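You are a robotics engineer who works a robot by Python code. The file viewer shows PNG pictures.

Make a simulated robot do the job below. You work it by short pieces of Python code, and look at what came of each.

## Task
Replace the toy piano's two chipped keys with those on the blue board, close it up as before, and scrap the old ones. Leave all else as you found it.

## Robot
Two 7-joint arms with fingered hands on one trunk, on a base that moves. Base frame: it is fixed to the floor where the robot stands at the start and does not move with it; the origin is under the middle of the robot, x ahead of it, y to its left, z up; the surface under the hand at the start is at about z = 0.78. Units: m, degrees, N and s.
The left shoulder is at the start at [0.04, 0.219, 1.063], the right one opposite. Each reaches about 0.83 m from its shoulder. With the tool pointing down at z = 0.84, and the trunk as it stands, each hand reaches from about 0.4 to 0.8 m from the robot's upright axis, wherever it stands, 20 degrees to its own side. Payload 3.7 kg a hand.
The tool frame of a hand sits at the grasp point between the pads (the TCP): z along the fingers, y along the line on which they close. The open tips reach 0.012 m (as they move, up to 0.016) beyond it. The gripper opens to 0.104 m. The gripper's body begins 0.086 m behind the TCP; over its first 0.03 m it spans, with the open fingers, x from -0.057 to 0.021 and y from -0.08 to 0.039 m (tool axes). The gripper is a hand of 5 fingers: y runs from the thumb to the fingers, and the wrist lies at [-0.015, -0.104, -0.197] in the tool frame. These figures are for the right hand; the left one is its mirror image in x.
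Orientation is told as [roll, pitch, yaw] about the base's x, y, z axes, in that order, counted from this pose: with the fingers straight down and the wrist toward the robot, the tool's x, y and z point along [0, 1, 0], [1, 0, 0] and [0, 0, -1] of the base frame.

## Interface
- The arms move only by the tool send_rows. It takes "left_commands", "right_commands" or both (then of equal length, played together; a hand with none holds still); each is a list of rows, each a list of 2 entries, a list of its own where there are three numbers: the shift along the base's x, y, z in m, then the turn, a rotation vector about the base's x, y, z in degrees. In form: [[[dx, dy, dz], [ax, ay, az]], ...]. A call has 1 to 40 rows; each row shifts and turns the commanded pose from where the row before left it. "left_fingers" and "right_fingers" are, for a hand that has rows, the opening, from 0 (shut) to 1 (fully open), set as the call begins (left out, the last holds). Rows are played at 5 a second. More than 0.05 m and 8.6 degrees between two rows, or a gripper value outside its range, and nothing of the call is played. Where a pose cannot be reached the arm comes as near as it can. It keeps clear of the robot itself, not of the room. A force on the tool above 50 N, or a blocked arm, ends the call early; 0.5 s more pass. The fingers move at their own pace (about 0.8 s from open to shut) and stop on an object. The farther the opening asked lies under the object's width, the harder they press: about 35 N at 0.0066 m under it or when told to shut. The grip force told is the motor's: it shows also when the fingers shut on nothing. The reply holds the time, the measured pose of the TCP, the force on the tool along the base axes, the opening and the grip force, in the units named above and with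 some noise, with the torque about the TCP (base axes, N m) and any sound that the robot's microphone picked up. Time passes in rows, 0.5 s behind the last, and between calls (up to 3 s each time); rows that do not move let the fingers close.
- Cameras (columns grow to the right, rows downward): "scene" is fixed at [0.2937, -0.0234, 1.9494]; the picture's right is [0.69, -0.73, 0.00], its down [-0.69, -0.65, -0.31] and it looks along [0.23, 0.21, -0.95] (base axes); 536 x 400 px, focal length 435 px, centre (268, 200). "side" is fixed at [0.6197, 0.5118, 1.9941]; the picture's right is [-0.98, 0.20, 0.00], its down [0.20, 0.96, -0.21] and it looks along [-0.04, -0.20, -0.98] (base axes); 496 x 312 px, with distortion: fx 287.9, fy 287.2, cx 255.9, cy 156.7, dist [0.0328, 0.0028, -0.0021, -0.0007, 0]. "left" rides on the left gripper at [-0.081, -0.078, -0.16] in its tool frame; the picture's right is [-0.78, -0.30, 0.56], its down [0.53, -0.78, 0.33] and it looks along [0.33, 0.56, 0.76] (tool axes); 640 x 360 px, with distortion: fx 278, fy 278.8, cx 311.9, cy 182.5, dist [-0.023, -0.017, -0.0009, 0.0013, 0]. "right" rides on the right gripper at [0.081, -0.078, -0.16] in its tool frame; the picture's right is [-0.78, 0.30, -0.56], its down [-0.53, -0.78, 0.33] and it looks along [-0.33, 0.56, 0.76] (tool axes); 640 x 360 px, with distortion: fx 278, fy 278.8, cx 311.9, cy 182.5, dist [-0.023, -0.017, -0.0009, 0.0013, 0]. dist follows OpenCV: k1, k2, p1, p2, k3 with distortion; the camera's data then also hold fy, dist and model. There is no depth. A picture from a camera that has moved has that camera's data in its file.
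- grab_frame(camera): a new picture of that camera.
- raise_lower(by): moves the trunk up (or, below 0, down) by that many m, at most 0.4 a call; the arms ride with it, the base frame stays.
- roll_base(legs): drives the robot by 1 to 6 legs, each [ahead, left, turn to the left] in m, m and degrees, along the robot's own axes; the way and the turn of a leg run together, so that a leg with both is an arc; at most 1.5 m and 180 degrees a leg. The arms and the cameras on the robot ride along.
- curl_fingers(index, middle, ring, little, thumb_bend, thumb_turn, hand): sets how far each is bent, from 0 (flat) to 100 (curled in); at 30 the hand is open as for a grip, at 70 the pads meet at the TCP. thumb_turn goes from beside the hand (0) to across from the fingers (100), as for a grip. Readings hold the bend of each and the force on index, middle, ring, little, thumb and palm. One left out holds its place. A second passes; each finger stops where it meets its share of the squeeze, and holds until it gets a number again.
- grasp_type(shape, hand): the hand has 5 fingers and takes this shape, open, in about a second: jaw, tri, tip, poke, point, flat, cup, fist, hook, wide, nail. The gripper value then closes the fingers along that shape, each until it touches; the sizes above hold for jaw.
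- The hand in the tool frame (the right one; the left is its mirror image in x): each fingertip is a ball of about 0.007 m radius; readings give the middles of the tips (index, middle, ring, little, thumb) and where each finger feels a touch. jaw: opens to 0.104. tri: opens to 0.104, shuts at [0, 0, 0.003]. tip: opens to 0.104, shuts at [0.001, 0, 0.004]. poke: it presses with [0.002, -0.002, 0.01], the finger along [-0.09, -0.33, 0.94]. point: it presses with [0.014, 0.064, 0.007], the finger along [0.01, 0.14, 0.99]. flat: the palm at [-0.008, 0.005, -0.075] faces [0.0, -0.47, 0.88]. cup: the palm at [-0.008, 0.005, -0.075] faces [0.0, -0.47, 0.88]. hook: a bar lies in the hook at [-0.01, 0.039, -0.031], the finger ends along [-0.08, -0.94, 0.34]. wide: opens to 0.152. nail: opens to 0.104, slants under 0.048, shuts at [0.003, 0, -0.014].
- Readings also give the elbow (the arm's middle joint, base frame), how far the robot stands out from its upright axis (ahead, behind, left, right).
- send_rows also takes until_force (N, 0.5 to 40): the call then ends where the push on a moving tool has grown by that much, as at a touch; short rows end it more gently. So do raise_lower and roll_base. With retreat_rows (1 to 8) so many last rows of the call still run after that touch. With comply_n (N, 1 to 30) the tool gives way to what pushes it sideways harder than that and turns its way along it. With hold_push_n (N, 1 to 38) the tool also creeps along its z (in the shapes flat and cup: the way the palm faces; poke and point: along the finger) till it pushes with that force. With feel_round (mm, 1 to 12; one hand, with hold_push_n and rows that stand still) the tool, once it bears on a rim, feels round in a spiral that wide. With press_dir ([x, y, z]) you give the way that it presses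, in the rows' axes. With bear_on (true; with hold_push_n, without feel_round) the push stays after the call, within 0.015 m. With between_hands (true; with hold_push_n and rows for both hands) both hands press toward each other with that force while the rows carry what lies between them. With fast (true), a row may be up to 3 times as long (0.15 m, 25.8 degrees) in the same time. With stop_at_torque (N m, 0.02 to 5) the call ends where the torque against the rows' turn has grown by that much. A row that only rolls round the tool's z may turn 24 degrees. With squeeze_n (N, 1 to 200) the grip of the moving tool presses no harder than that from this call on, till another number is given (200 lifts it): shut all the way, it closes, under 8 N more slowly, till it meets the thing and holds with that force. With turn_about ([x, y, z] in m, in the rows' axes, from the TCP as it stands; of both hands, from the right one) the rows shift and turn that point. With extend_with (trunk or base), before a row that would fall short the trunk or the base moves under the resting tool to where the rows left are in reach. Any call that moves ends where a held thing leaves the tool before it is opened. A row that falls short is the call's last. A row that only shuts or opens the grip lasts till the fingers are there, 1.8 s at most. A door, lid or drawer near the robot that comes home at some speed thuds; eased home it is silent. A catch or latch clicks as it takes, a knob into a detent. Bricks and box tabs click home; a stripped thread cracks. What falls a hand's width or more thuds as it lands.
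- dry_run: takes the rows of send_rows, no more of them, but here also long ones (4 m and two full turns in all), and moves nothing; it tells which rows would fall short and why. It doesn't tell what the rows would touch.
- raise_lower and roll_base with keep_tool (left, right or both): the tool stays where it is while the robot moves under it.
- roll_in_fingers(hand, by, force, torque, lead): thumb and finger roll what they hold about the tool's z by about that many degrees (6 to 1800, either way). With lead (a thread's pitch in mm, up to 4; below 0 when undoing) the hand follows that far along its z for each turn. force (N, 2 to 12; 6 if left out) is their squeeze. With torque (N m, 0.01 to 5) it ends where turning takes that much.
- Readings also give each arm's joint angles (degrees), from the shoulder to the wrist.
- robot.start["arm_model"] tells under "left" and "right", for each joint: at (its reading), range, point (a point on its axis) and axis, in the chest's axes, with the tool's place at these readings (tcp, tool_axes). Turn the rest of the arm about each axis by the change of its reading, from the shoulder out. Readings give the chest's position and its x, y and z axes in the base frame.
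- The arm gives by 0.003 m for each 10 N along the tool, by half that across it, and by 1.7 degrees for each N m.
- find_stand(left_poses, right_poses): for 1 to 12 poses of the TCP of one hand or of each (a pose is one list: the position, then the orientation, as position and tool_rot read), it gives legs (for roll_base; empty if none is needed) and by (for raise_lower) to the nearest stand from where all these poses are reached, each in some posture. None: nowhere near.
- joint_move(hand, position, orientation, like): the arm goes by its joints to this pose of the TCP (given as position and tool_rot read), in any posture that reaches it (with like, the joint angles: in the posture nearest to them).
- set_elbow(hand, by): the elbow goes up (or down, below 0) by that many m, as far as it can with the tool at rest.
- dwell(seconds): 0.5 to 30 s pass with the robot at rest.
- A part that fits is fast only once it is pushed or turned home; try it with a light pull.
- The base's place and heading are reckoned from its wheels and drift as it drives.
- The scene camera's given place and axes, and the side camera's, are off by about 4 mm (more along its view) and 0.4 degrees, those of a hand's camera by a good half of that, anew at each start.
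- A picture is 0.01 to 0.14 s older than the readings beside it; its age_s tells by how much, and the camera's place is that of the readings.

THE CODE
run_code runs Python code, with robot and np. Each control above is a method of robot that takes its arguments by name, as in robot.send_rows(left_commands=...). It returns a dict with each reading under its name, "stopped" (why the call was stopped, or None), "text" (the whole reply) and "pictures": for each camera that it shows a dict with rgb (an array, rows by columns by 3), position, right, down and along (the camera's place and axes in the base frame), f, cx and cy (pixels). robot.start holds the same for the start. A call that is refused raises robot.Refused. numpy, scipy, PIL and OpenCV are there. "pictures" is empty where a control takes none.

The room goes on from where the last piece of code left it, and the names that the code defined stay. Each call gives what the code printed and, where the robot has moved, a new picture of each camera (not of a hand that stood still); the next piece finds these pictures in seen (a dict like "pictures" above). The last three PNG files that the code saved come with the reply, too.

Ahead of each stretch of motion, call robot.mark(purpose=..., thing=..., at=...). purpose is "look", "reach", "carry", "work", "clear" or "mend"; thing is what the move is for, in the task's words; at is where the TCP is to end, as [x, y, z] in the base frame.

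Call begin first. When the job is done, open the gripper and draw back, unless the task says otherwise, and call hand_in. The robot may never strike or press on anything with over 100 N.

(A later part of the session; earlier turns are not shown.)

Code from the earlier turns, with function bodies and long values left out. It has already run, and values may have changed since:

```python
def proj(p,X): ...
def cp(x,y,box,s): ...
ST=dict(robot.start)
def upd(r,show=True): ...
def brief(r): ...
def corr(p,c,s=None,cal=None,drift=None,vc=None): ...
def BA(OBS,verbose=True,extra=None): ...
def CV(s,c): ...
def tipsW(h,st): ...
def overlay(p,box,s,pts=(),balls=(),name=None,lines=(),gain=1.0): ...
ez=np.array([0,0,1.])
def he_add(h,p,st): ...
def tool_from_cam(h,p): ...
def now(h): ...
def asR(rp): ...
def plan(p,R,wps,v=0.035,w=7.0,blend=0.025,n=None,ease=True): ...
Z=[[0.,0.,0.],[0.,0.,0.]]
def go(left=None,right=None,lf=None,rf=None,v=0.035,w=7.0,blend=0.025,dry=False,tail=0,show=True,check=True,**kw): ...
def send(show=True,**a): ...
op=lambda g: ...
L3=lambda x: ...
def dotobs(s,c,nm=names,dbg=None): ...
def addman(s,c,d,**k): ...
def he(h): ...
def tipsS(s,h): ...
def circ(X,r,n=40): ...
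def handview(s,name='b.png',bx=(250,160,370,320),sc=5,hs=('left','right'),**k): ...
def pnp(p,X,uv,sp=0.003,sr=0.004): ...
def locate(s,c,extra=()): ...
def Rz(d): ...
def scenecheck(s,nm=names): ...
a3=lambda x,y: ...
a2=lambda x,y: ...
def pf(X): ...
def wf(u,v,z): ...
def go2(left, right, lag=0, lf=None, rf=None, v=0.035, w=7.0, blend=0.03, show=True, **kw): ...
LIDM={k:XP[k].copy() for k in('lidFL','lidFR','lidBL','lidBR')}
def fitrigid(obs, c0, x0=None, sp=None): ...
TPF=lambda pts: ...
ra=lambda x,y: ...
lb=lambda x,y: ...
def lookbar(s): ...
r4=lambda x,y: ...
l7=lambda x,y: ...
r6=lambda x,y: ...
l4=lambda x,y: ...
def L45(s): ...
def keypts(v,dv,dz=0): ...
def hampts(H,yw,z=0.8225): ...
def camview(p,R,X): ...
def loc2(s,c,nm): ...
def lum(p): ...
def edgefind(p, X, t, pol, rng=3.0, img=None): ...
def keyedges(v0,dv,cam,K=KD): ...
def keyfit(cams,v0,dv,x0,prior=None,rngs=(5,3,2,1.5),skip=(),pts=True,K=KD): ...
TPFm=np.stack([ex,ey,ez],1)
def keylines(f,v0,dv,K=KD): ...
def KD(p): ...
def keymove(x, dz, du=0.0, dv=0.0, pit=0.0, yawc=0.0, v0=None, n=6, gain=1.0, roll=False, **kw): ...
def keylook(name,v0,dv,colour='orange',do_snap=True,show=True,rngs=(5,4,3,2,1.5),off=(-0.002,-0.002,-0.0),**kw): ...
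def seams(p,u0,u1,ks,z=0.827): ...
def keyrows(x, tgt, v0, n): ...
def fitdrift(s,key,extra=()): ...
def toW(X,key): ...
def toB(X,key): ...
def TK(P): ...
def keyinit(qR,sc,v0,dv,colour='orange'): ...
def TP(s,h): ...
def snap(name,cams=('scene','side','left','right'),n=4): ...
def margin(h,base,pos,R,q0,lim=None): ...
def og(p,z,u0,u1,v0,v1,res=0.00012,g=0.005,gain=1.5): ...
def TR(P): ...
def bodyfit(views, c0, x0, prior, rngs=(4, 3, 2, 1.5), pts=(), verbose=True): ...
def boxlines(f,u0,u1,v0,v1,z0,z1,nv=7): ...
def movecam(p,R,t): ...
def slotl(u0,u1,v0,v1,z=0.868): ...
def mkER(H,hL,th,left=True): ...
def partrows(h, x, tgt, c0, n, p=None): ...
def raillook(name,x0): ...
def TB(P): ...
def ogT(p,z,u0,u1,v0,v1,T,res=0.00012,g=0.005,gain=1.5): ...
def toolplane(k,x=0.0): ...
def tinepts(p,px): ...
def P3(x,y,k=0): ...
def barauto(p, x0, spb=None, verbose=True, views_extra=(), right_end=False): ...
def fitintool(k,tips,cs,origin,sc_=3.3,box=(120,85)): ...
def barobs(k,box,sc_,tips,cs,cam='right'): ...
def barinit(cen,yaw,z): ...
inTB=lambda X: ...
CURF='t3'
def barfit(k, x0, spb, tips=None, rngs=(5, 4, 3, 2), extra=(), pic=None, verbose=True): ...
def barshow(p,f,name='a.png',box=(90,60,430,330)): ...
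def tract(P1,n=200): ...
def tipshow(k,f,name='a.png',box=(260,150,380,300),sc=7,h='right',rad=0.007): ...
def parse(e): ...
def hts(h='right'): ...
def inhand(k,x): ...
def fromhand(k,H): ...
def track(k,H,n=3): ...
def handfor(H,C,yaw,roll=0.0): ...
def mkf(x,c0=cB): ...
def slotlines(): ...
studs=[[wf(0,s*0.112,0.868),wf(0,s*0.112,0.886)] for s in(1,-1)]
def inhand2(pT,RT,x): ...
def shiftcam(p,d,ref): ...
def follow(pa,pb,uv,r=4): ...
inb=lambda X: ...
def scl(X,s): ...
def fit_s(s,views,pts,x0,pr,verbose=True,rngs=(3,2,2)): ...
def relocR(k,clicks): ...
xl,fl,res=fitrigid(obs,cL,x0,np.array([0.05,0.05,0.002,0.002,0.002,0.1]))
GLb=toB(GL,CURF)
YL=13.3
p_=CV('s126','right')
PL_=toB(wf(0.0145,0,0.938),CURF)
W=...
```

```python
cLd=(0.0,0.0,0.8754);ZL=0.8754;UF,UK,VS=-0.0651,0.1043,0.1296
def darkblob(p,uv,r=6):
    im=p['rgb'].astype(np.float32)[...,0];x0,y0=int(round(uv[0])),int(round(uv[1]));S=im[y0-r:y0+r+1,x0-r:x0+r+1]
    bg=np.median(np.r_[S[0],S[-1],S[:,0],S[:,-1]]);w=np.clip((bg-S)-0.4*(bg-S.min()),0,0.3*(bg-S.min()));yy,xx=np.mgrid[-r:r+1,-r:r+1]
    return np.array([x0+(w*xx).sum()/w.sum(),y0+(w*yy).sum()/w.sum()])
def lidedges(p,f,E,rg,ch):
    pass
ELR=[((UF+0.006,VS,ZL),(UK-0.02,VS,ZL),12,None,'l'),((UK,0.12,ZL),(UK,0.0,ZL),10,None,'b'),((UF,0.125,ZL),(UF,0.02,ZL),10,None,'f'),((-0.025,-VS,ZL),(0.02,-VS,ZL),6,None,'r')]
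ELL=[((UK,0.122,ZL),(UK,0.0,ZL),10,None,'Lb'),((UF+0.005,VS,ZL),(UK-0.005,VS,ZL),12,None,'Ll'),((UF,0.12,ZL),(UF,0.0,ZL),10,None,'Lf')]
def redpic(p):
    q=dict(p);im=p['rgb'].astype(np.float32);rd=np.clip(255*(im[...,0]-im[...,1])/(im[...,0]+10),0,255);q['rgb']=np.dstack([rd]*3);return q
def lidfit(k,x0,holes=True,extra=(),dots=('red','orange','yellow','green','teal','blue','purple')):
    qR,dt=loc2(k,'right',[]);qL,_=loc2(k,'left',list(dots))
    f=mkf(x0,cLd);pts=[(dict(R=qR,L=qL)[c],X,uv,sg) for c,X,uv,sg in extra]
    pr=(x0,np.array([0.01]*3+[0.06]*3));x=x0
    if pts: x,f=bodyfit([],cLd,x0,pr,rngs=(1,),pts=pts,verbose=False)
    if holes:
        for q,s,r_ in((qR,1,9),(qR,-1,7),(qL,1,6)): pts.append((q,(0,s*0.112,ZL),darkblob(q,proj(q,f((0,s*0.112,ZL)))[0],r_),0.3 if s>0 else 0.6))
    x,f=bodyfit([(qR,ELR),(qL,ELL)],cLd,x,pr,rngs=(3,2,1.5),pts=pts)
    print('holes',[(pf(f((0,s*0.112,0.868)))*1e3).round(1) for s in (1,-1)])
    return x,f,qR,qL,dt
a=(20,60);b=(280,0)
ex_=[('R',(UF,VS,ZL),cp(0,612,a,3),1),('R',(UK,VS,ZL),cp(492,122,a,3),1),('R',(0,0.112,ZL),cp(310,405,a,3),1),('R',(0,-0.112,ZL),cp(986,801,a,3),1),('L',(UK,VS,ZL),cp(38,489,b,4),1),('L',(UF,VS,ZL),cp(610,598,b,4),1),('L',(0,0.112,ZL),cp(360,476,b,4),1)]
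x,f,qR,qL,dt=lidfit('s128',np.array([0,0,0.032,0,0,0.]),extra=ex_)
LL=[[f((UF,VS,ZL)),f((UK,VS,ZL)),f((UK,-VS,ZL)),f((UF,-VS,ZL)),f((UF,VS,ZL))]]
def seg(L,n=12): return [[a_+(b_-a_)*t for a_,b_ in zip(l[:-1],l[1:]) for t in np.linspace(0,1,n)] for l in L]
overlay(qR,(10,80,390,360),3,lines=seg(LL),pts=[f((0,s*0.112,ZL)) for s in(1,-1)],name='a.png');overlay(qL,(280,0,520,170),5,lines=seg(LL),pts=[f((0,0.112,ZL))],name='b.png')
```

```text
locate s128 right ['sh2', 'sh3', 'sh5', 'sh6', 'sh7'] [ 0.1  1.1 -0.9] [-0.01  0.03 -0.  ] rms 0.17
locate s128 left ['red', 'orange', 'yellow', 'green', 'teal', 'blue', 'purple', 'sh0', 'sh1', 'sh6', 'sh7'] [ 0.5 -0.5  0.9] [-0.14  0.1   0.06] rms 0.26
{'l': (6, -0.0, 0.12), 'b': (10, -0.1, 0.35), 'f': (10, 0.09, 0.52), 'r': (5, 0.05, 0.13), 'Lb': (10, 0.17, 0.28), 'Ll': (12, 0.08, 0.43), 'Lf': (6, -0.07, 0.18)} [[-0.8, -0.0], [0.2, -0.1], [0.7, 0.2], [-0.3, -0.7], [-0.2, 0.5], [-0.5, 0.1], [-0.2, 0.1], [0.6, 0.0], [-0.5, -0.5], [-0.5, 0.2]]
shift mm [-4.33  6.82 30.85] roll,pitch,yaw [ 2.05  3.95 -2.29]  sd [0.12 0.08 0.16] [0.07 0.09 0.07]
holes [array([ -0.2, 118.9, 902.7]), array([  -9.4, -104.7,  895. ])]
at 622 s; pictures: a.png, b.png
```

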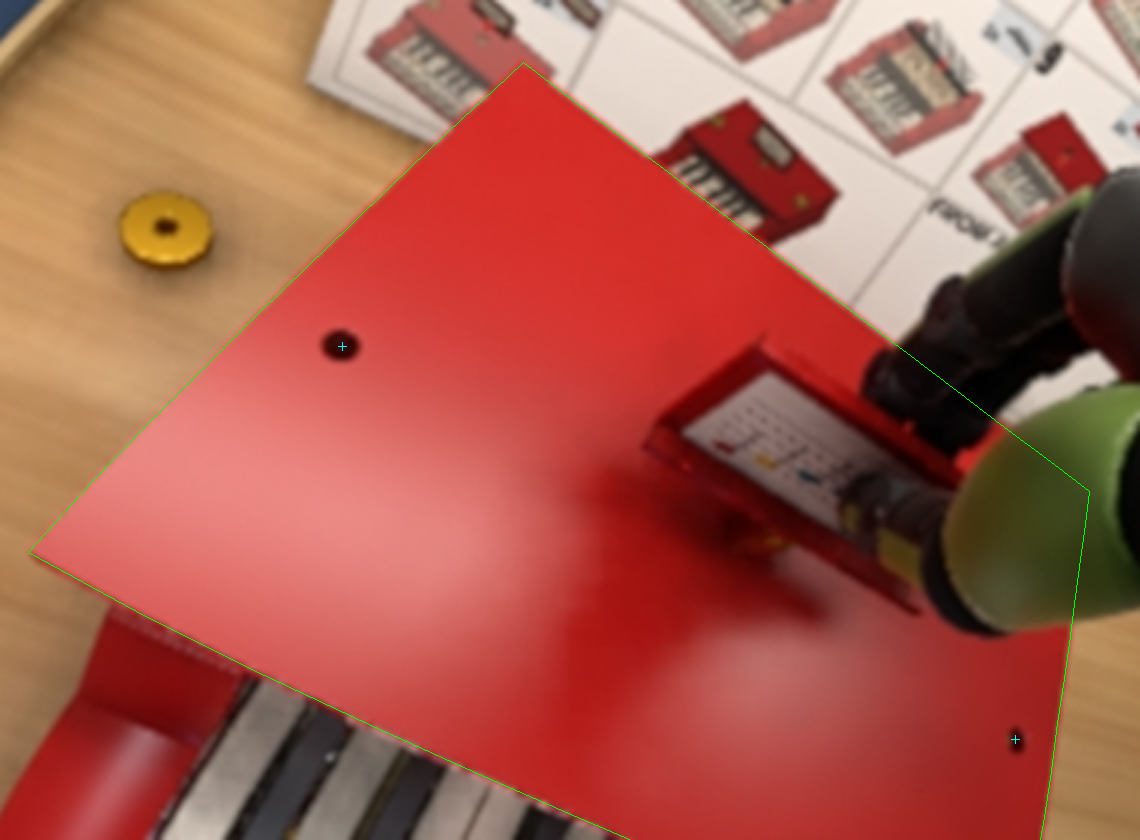

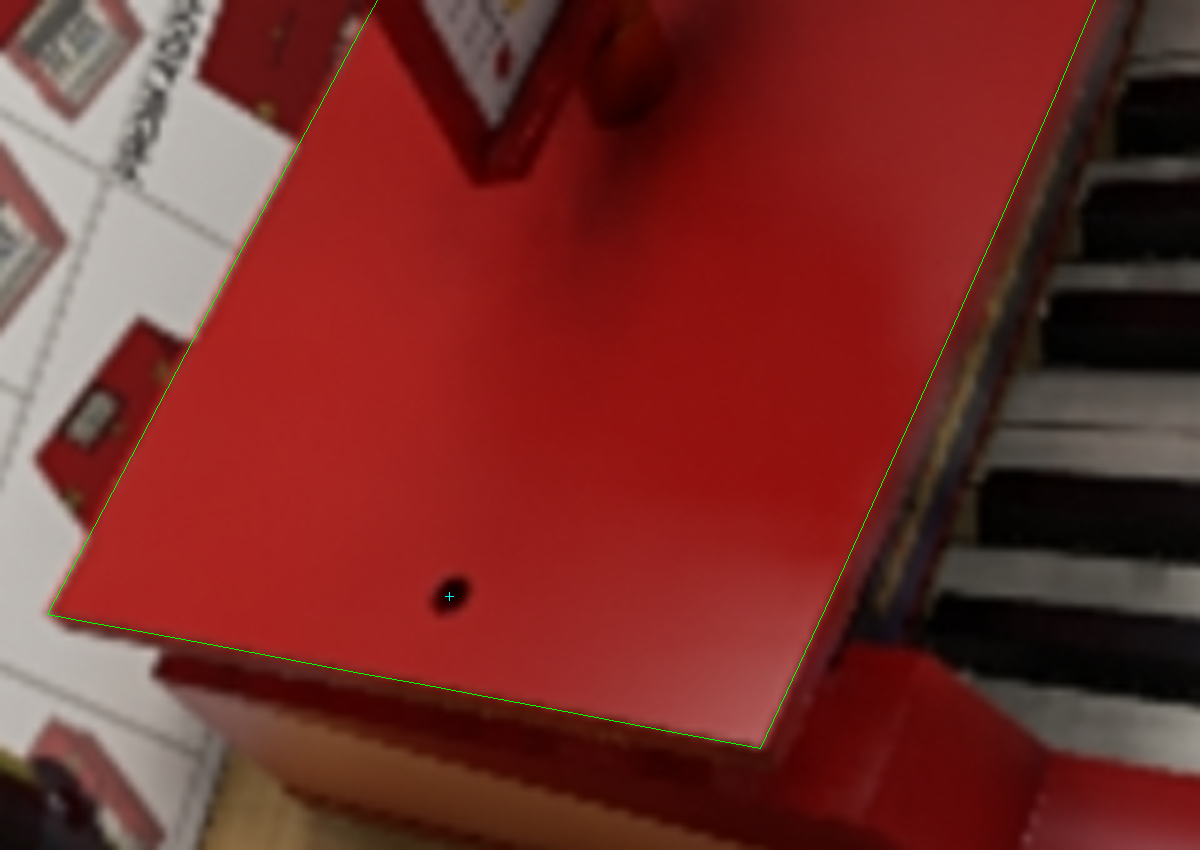

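```python
tg=np.array([0,-0.0002,0.022,0,0,0])
rows=partrows('right',x,tg,cLd,7,p=('s128',dt))+[Z]*2
r=send(right_commands=rows)
snap('s129')
x,f,qR,qL,dt=lidfit('s129',tg)
LL=[[f((UF,VS,ZL)),f((UK,VS,ZL)),f((UK,-VS,ZL)),f((UF,-VS,ZL)),f((UF,VS,ZL))]]
overlay(qR,(10,80,390,360),3,lines=seg(LL),pts=[f((0,s*0.112,ZL)) for s in(1,-1)],name='a.png');overlay(qL,(280,0,520,170),5,lines=seg(LL),pts=[f((0,0.112,ZL))],name='b.png')
```

```text
move [ 0.  -4.  -7.5] [-2.05 -3.95  2.29]
t 624.0 stopped: None
  left [0.5513, 0.4705, 0.9507] [0.1, -0.1, -35.0] F [0.1, 0.0, -0.7] T [-0.04, 0.0, -0.02] gap 0.0255 gf 0.1 ff [0.0, 0.0, 0.1, 0.0, 0.0, 0.0] 
     q [-43.8, 111.0, 50.0, 103.7, 114.9, -54.5, -16.0] el [0.1937, 0.632, 1.1429]
  right [0.6087, 0.2486, 0.9611] [-2.3, -7.0, 7.3] F [-0.1, 0.6, -1.9] T [0.0, -0.01, 0.01] gap 0.0002 gf 14.5 ff [6.4, 6.7, 0.0, 0.0, 13.2, 0.0] 
     q [98.9, 4.5, -83.5, 93.5, -125.1, 96.5, -96.0] el [0.4974, -0.0672, 1.1114]
  > left_mean force: [-0.29, -0.4, -0.03]
  > right_mean force: [0.46, 0.08, -2.86]
  > right_touch: [[0.0084, 0.0009, 0.0029], [-0.0093, 0.0015, 0.0048], -, -, [-0.0008, -0.0039, 0.0035]]
  > right joints allow a turn about the tool's z of: [70.0, -60.0]
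  > stops so far: 1
locate s129 right ['sh2', 'sh3', 'sh6', 'sh7'] [-0.5  1.1 -0.1] [-0.07  0.    0.08] rms 0.08
locate s129 left ['red', 'orange', 'yellow', 'green', 'teal', 'blue', 'purple', 'sh0', 'sh1', 'sh6', 'sh7'] [ 0.5 -0.6  0.9] [-0.14  0.1   0.06] rms 0.26
{'l': (3, -0.2, 0.02), 'b': (9, -0.07, 0.35), 'f': (7, -0.17, 0.11), 'r': (5, 0.12, 0.12), 'Lb': (10, 0.22, 0.32), 'Ll': (12, 0.12, 0.33), 'Lf': (7, 0.46, 0.2)} [[0.1, -0.5], [-0.4, -0.4], [-0.2, 0.0]]
shift mm [-3.39  0.29 22.5 ] roll,pitch,yaw [-0.05  1.51  0.22]  sd [0.14 0.11 0.22] [0.07 0.12 0.08]
holes [array([ -4. , 112.3, 890.4]), array([  -3.1, -111.7,  890.6])]
at 624 s; pictures: scene, right, side, a.png, b.png
```

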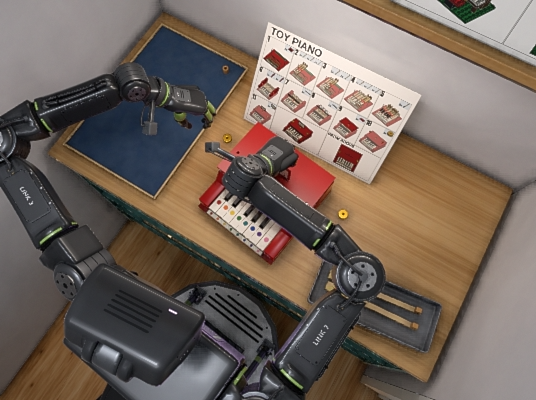

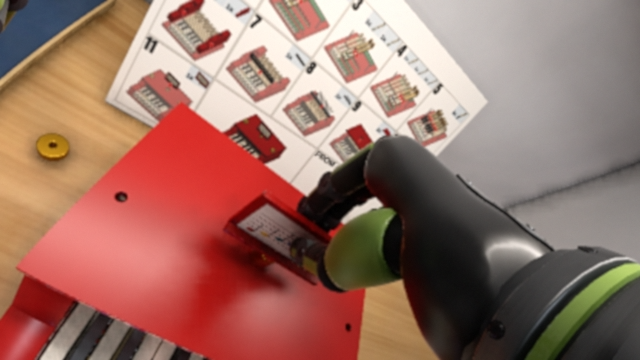

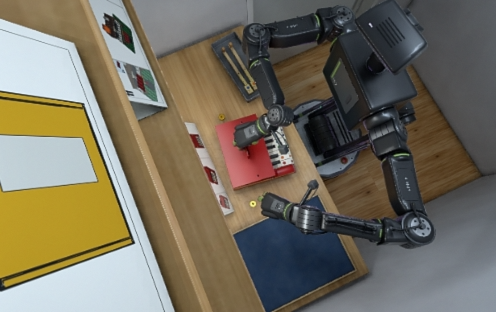

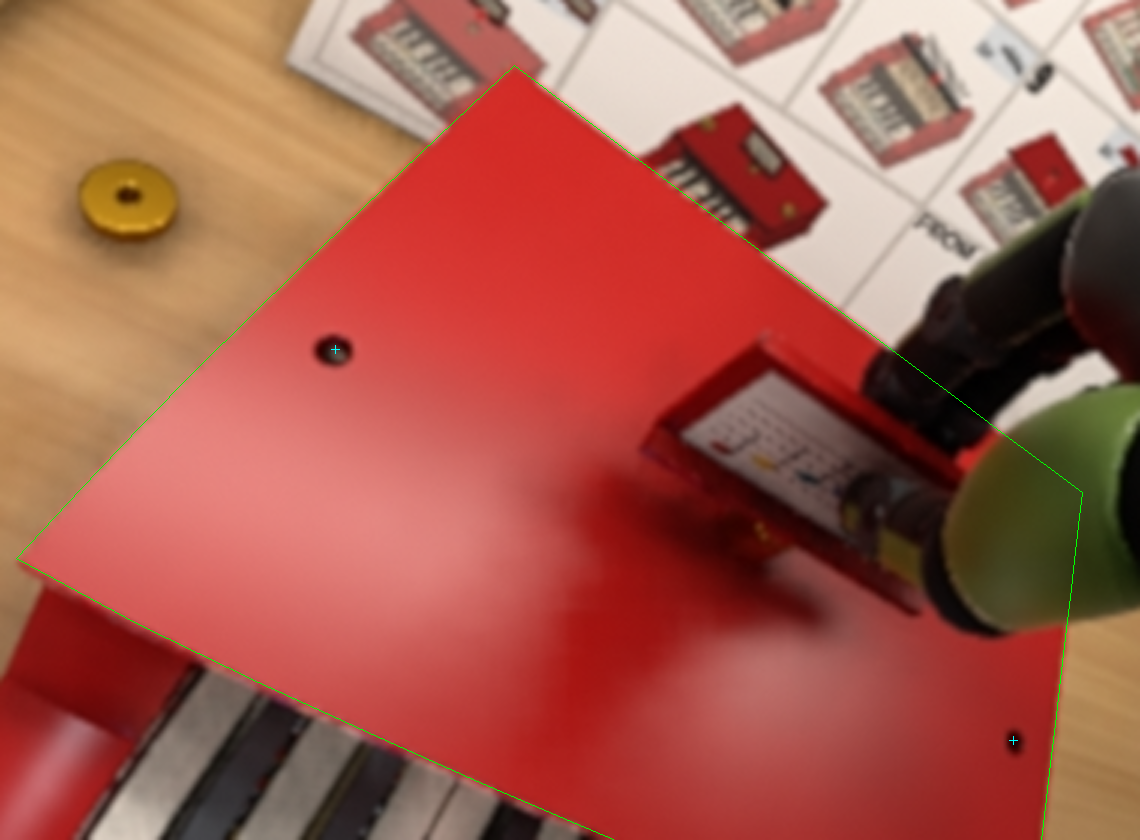

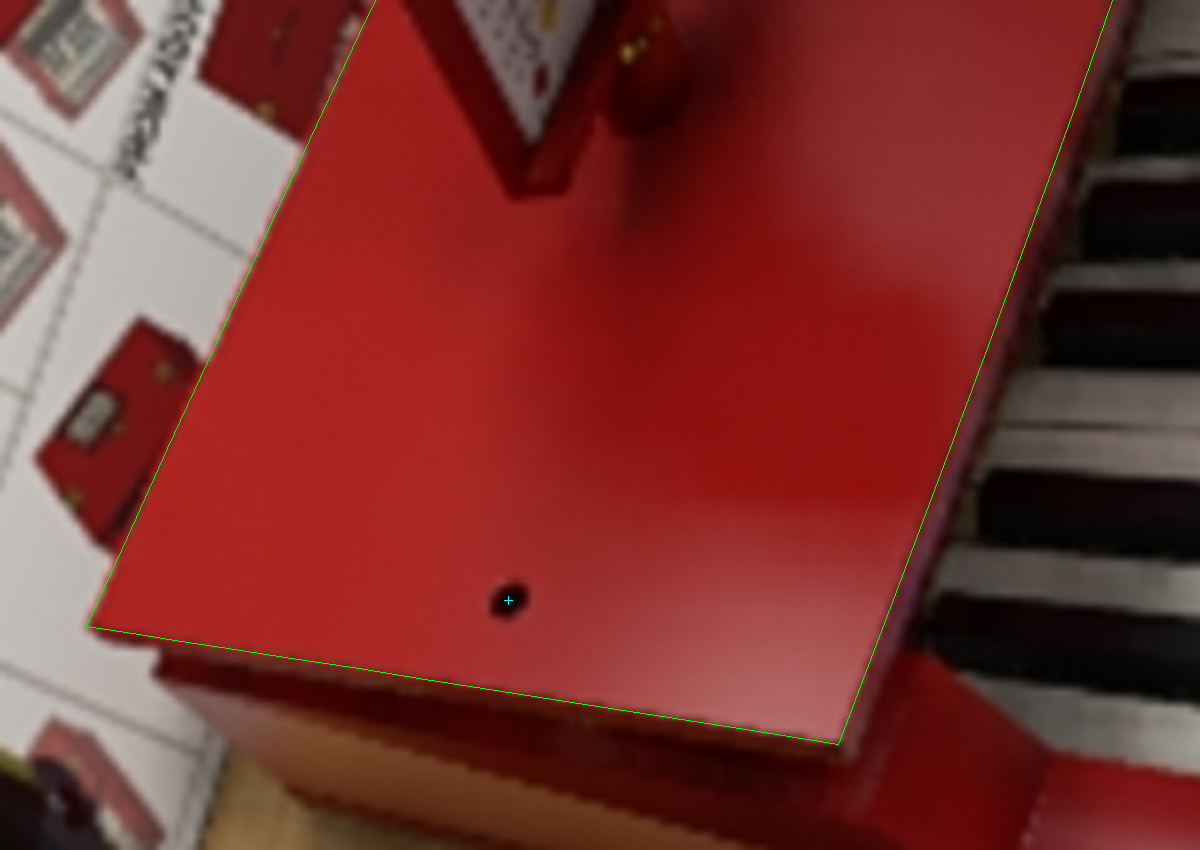

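```python
tg=np.array([0.0002,-0.0002,0.0198,0,x[4],0])
rows=partrows('right',x,tg,cLd,4,p=('s129',dt))+[Z]*2
r=send(right_commands=rows)
snap('s130')
x,f,qR,qL,dt=lidfit('s130',tg)
overlay(qR,(105,180,145,215),20,pts=[f((0,0.112,ZL)),wf(0,0.112,0.886)],gain=1.5,name='a.png')
```

```text
move [ 3.6 -0.6 -2.7] [ 0.04 -0.   -0.22]
t 625.5 stopped: None
  left [0.5513, 0.4705, 0.9508] [0.1, -0.1, -35.0] F [-0.1, -0.8, -0.6] T [0.0, -0.01, 0.01] gap 0.0255 gf 0.0 ff [0.0, 0.0, 0.0, 0.1, 0.0, 0.0] 
     q [-43.8, 111.0, 50.0, 103.7, 114.9, -54.5, -16.0] el [0.1937, 0.632, 1.1429]
  right [0.613, 0.2483, 0.9588] [-2.3, -7.0, 7.3] F [-0.5, 0.6, -2.4] T [0.0, -0.04, 0.0] gap 0.0002 gf 14.0 ff [6.0, 7.0, 0.1, 0.1, 12.9, 0.0] 
     q [98.6, 4.6, -83.8, 93.1, -125.4, 95.9, -96.2] el [0.4983, -0.0685, 1.1076]
  > left_mean force: [0.27, -0.19, -0.03]
  > right_mean force: [0.24, 0.07, -2.52]
  > right_touch: [[0.0084, 0.0008, 0.0031], [-0.0091, 0.0008, 0.0043], -, -, [-0.0011, -0.0037, 0.0036]]
  > right joints allow a turn about the tool's z of: [70.0, -60.0]
  > stops so far: 1
locate s130 right ['sh2', 'sh3', 'sh4', 'sh6', 'sh7'] [0.1 0.3 0.5] [-0.06 -0.02  0.04] rms 0.10
locate s130 left ['red', 'orange', 'yellow', 'green', 'teal', 'blue', 'purple', 'sh0', 'sh1', 'sh6', 'sh7'] [ 0.5 -0.5  0.9] [-0.14  0.1   0.06] rms 0.26
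{'l': (3, -0.37, 0.11), 'b': (9, 0.05, 0.41), 'f': (8, -0.22, 0.48), 'r': (5, 0.11, 0.12), 'Lb': (9, 0.27, 0.37), 'Ll': (12, 0.24, 0.43), 'Lf': (7, 0.32, 0.23)} [[0.2, -0.5], [-0.4, -0.1], [-0.2, 0.1]]
shift mm [-0.86  0.51 19.78] roll,pitch,yaw [0.3  2.08 1.11]  sd [0.16 0.12 0.23] [0.07 0.12 0.08]
holes [array([ -3.3, 112.5, 888.4]), array([   1. , -111.4,  887.2])]
at 626 s; pictures: scene, right, side, a.png
```

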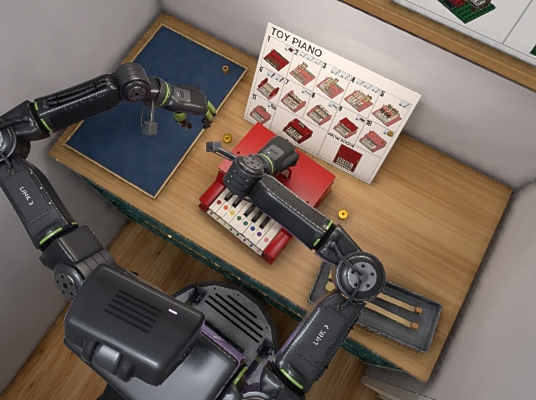

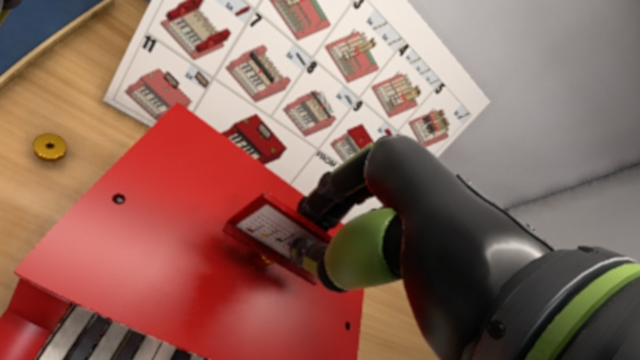

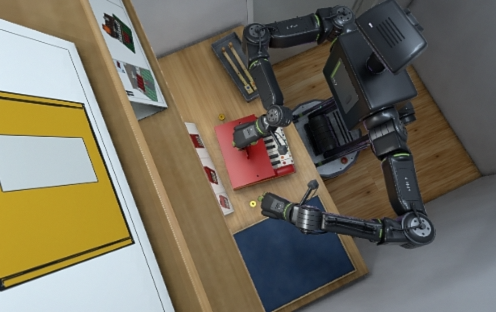

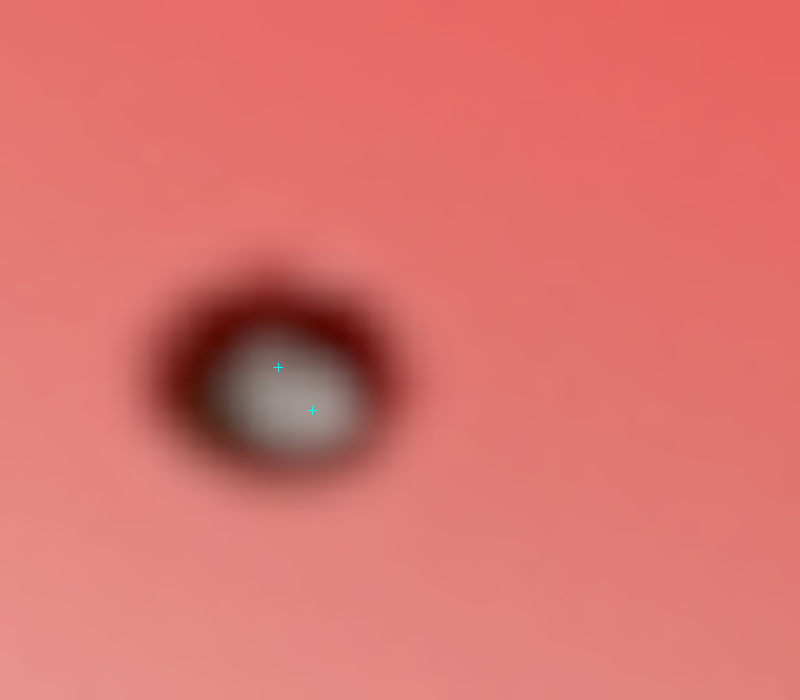

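```python
tg=np.array([0.0004,0.0,0.0196,0,x[4],0])
rows=partrows('right',x,tg,cLd,4,p=('s130',dt))+[Z]*2
r=send(right_commands=rows)
snap('s131')
x,f,qR,qL,dt=lidfit('s131',tg)
overlay(qR,(105,180,145,215),20,pts=[f((0,0.112,ZL)),wf(0,0.112,0.886)],gain=1.5,name='a.png')
```

```text
move [ 1.2 -0.5 -0.2] [-0.32 -0.   -1.1 ]
t 626.9 stopped: None
  left [0.5513, 0.4704, 0.9508] [0.1, -0.1, -35.0] F [0.0, -0.5, -0.4] T [0.0, 0.0, 0.0] gap 0.0255 gf 0.0 ff [0.0, 0.0, 0.1, 0.0, 0.1, 0.0] 
     q [-43.8, 111.0, 50.0, 103.7, 114.9, -54.5, -16.0] el [0.1937, 0.632, 1.1429]
  right [0.6132, 0.2467, 0.9584] [-2.6, -6.9, 6.3] F [-0.2, -0.9, -1.7] T [-0.03, 0.02, -0.03] gap 0.0002 gf 14.1 ff [5.9, 6.7, 0.0, 0.0, 12.7, 0.0] 
     q [98.7, 4.1, -83.8, 92.4, -125.2, 96.5, -95.8] el [0.4987, -0.066, 1.1097]
  > left_mean force: [0.35, -0.17, -0.27]
  > right_mean force: [0.12, -0.06, -2.46]
  > right_touch: [[0.0078, 0.0008, 0.0024], [-0.01, 0.0009, 0.0039], -, -, [-0.0003, -0.0042, 0.0029]]
  > right joints allow a turn about the tool's z of: [70.0, -60.0]
  > stops so far: 1
locate s131 right ['sh2', 'sh3', 'sh6', 'sh7'] [-0.3  1.8 -0.7] [-0.    0.03  0.05] rms 0.08
locate s131 left ['red', 'orange', 'yellow', 'green', 'teal', 'blue', 'purple', 'sh0', 'sh1', 'sh6', 'sh7'] [ 0.5 -0.6  1. ] [-0.14  0.1   0.06] rms 0.26
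{'l': (3, -0.58, 0.14), 'b': (9, -0.07, 0.36), 'f': (8, -0.33, 0.37), 'r': (5, 0.16, 0.12), 'Lb': (9, 0.31, 0.29), 'Ll': (12, 0.24, 0.43), 'Lf': (8, 0.35, 0.19)} [[-0.1, 0.1], [-0.4, 0.2], [-0.1, -0.1]]
shift mm [-0.29  0.6  20.31] roll,pitch,yaw [0.43 2.29 0.35]  sd [0.14 0.11 0.21] [0.07 0.12 0.08]
holes [array([ -1.3, 112.6, 889.2]), array([   0.1, -111.3,  887.5])]
at 627 s; pictures: scene, side, a.png
```

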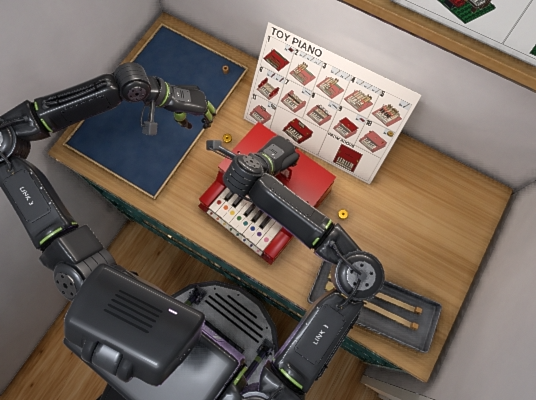

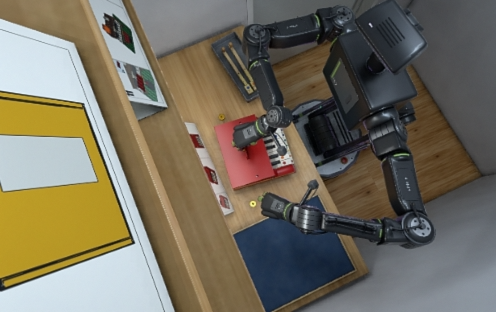

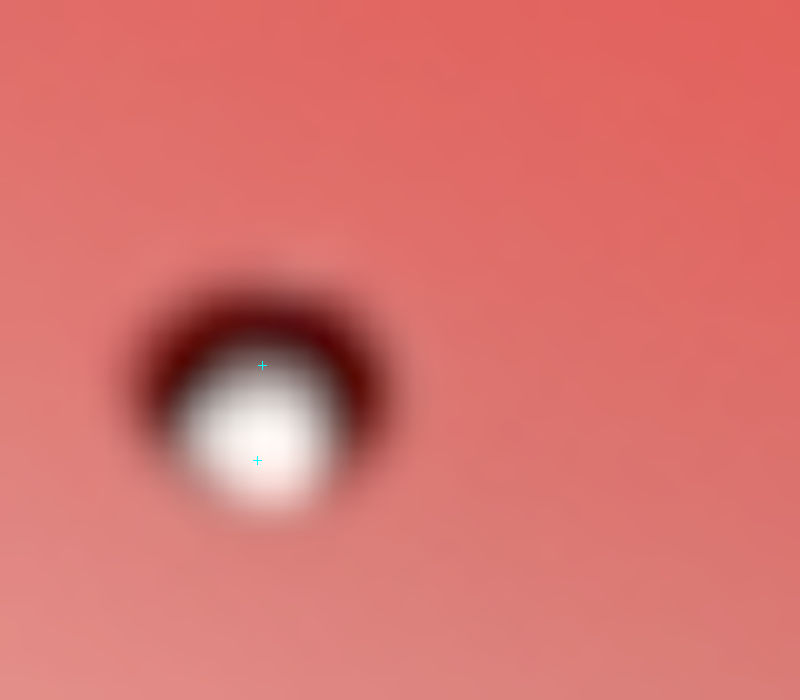

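```python
tg=x.copy();tg[0]+=0.0009;tg[1]-=0.0006;tg[5]-=np.radians(0.4);tg[2]-=0.0005
rows=partrows('right',x,tg,cLd,2,p=('s131',dt))+[[[0,0,-0.001],[0,0,0]]]*5+[[[0,0,-0.002],[0,0,0]]]*5
r=send(right_commands=rows,until_force=2.0)
snap('s132')
x0=tg.copy();x0[2]=x[2]+(ST['right_position'][2]-0.9584)
x,f,qR,qL,dt=lidfit('s132',x0,holes=False)
overlay(qR,(10,80,390,360),3,gain=1.2,name='a.png');overlay(qL,(280,0,520,170),5,gain=1.3,name='b.png')
```

```text
move [ 0.9 -0.7 -0.5] [-0.01  0.   -0.4 ]
t 628.5 stopped: stopped in row 6 (right hand): the force on the tool changed by as much as was asked; the commanded pose now lies on the row's line, as far along as the tool got
  left [0.5513, 0.4705, 0.9508] [0.1, -0.1, -35.0] F [0.1, 0.3, 0.0] T [0.03, -0.02, -0.03] gap 0.0255 gf 0.0 ff [0.0, 0.1, 0.0, 0.0, 0.0, 0.0] 
     q [-43.8, 111.0, 50.0, 103.7, 114.9, -54.5, -16.0] el [0.1937, 0.632, 1.1429]
  right [0.6145, 0.2455, 0.9573] [-2.5, -6.7, 5.9] F [-0.3, -1.2, -2.7] T [0.03, 0.03, 0.0] gap 0.0002 gf 14.2 ff [5.9, 7.2, 0.1, 0.0, 13.2, 0.1] 
     q [98.6, 4.1, -84.0, 92.2, -125.2, 96.6, -95.5] el [0.4987, -0.066, 1.1097]
  > right_touch: [[0.0079, 0.0012, 0.0028], [-0.0082, 0.0011, 0.0036], -, -, [0.0001, -0.0044, 0.0029]]
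  > right joints allow a turn about the tool's z of: [70.0, -60.0]
  > stops so far: 1
  > stopped in row 6 (right hand): the force on the tool changed by as much as was asked; the commanded pose now lies on the row's line, as far along as the tool got
locate s132 right ['sh2', 'sh3', 'sh6', 'sh7'] [0.4 1.9 0.3] [-0.01 -0.02  0.06] rms 0.07
locate s132 left ['red', 'orange', 'yellow', 'green', 'teal', 'blue', 'purple', 'sh0', 'sh1', 'sh6', 'sh7'] [ 0.5 -0.6  0.9] [-0.14  0.09  0.06] rms 0.26
{'l': (4, -0.36, 0.13), 'b': (9, -0.01, 0.44), 'f': (8, -0.21, 0.31), 'r': (5, 0.06, 0.09), 'Lb': (10, 0.25, 0.3), 'Ll': (12, 0.27, 0.45), 'Lf': (8, 0.27, 0.23)} []
shift mm [ 1.4  -0.53 17.91] roll,pitch,yaw [ 0.3   2.03 -0.21]  sd [0.14 0.11 0.21] [0.08 0.11 0.08]
holes [array([  1.6, 111.5, 886.5]), array([   0.7, -112.5,  885.3])]
at 629 s; pictures: scene, side, a.png, b.png
```

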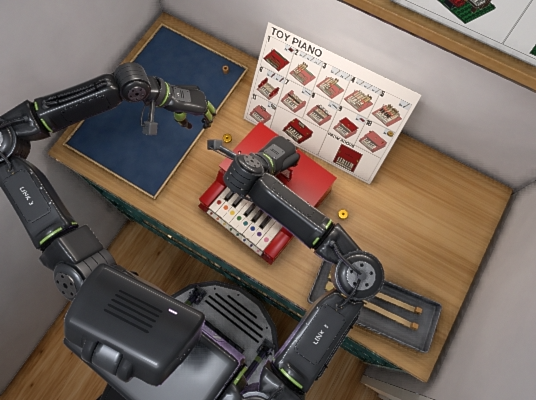

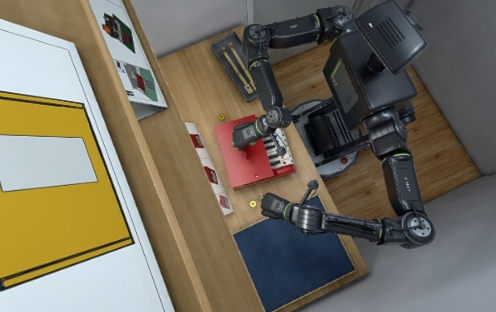

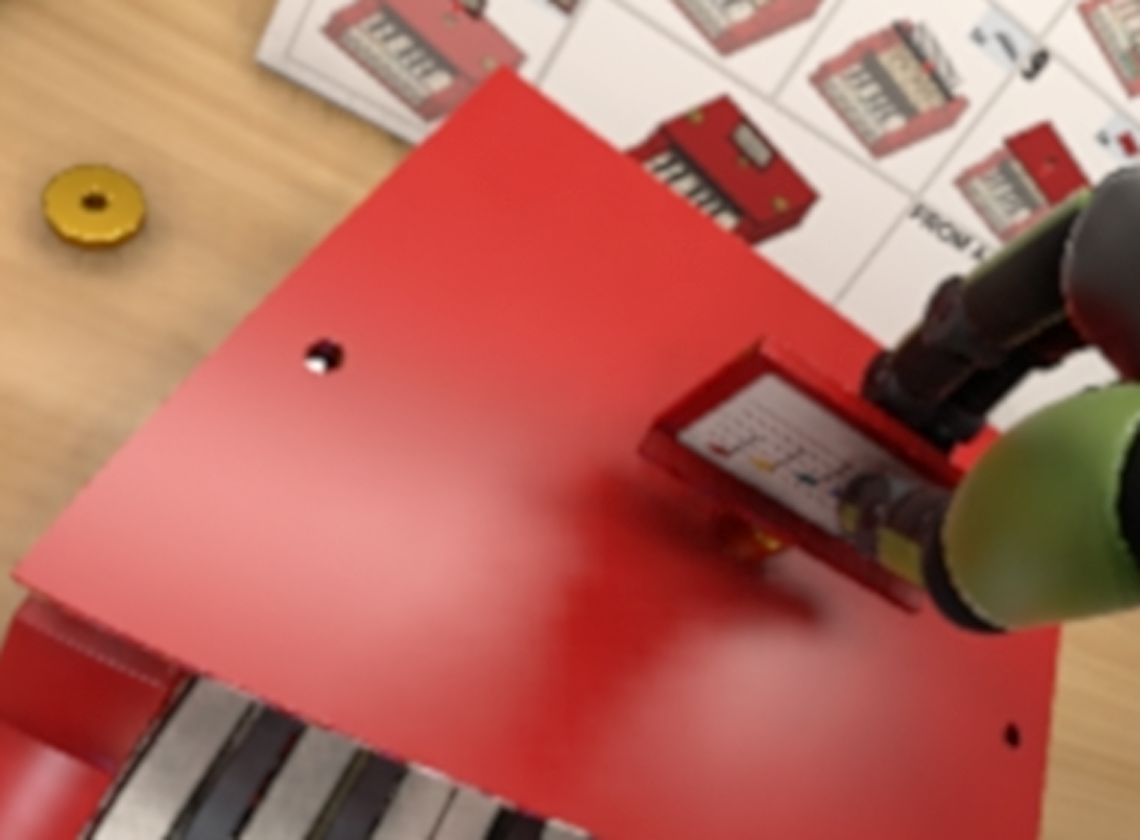

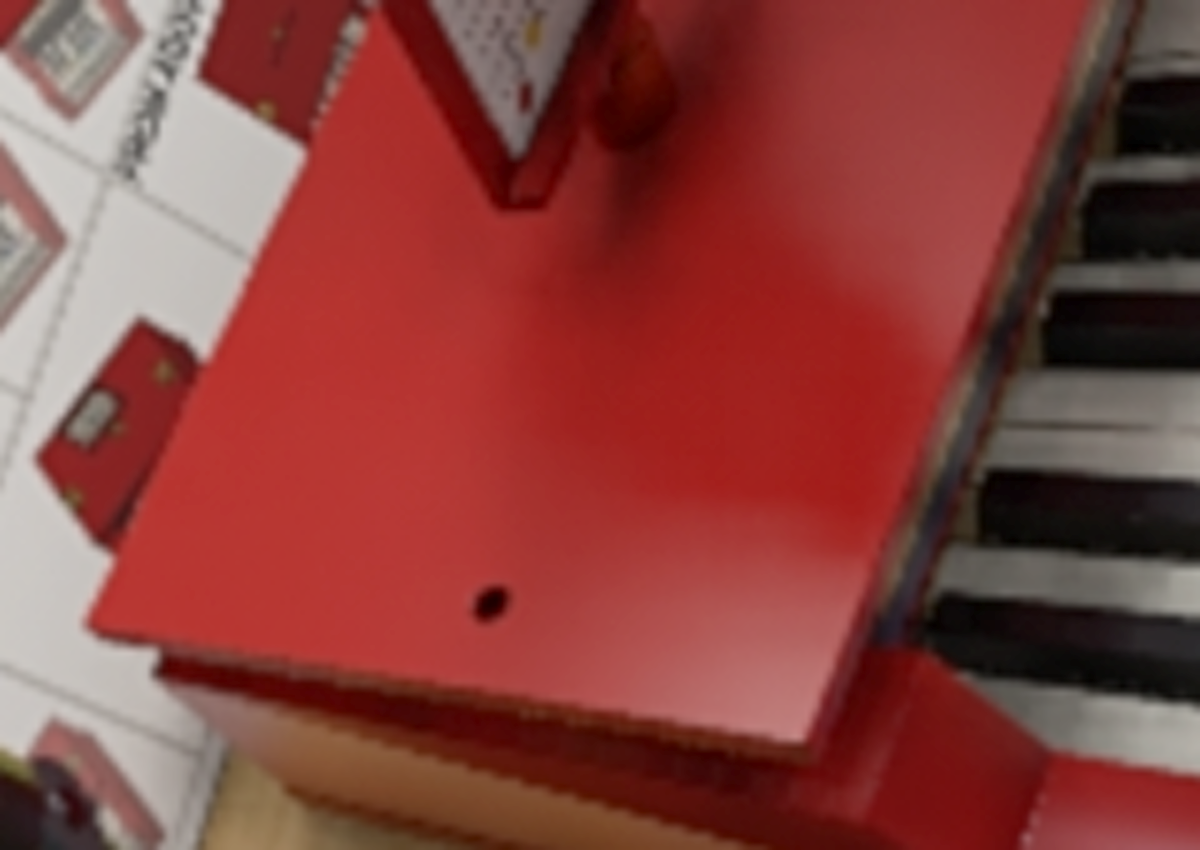

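```python
d=TPFm@np.array([-0.0011,0.0004,0])
rows=[[L3(d*0.5+ez*0.0003),[0,0,0.08]],[L3(d*0.5),[0,0,0.07]],Z]+[[[0,0,-0.0008],[0,0,0]]]*4+[[[0,0,-0.002],[0,0,0]]]*5
r=send(right_commands=rows,until_force=2.5)
snap('s133')
x0=x.copy();x0[0]-=0.001;x0[2]=x[2]+(ST['right_position'][2]-0.9573)
x,f,qR,qL,dt=lidfit('s133',x0,holes=False)
overlay(qR,(10,80,390,360),3,gain=1.2,name='a.png');overlay(qL,(280,0,520,170),5,gain=1.3,name='b.png')
```

```text
t 631.4 stopped: None
  left [0.5513, 0.4705, 0.9508] [0.1, -0.1, -35.0] F [0.4, 0.8, -0.8] T [-0.04, 0.0, -0.01] gap 0.0255 gf 0.0 ff [0.0, 0.1, 0.0, 0.0, 0.0, 0.1] 
     q [-43.8, 111.0, 50.0, 103.7, 114.9, -54.5, -16.0] el [0.1937, 0.632, 1.1429]
  right [0.6142, 0.247, 0.9446] [-2.6, -6.7, 5.7] F [0.3, 0.4, -3.1] T [0.0, 0.0, 0.01] gap 0.0002 gf 14.4 ff [6.6, 7.2, 0.1, 0.1, 13.7, 0.0] 
     q [97.6, 4.2, -85.2, 92.7, -126.2, 95.9, -94.5] el [0.5004, -0.0675, 1.1016]
  > right_touch: [[0.0098, 0.0009, 0.0032], [-0.0075, 0.0009, 0.0039], -, -, [0.0002, -0.0039, 0.0029]]
  > right joints allow a turn about the tool's z of: [70.0, -60.0]
  > stops so far: 1
locate s133 right ['sh2', 'sh3', 'sh6', 'sh7', 'sh11'] [1.  1.8 0.9] [-0.06 -0.06  0.06] rms 0.14
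locate s133 left ['red', 'orange', 'yellow', 'green', 'teal', 'blue', 'purple', 'sh0', 'sh1', 'sh6', 'sh7'] [ 0.5 -0.6  0.9] [-0.14  0.1   0.07] rms 0.26
{'l': (6, -0.24, 0.29), 'b': (9, 0.12, 0.33), 'f': (9, -0.06, 0.61), 'r': (5, 0.05, 0.11), 'Lb': (8, 0.09, 0.21), 'Ll': (12, 0.19, 0.34), 'Lf': (10, 0.09, 0.99)} []
shift mm [0.33 0.48 4.85] roll,pitch,yaw [0.56 1.7  0.1 ]  sd [0.15 0.1  0.21] [0.08 0.13 0.08]
holes [array([ -0.1, 112.5, 874. ]), array([   0.3, -111.4,  871.7])]
at 631 s; pictures: scene, right, side, a.png, b.png
```

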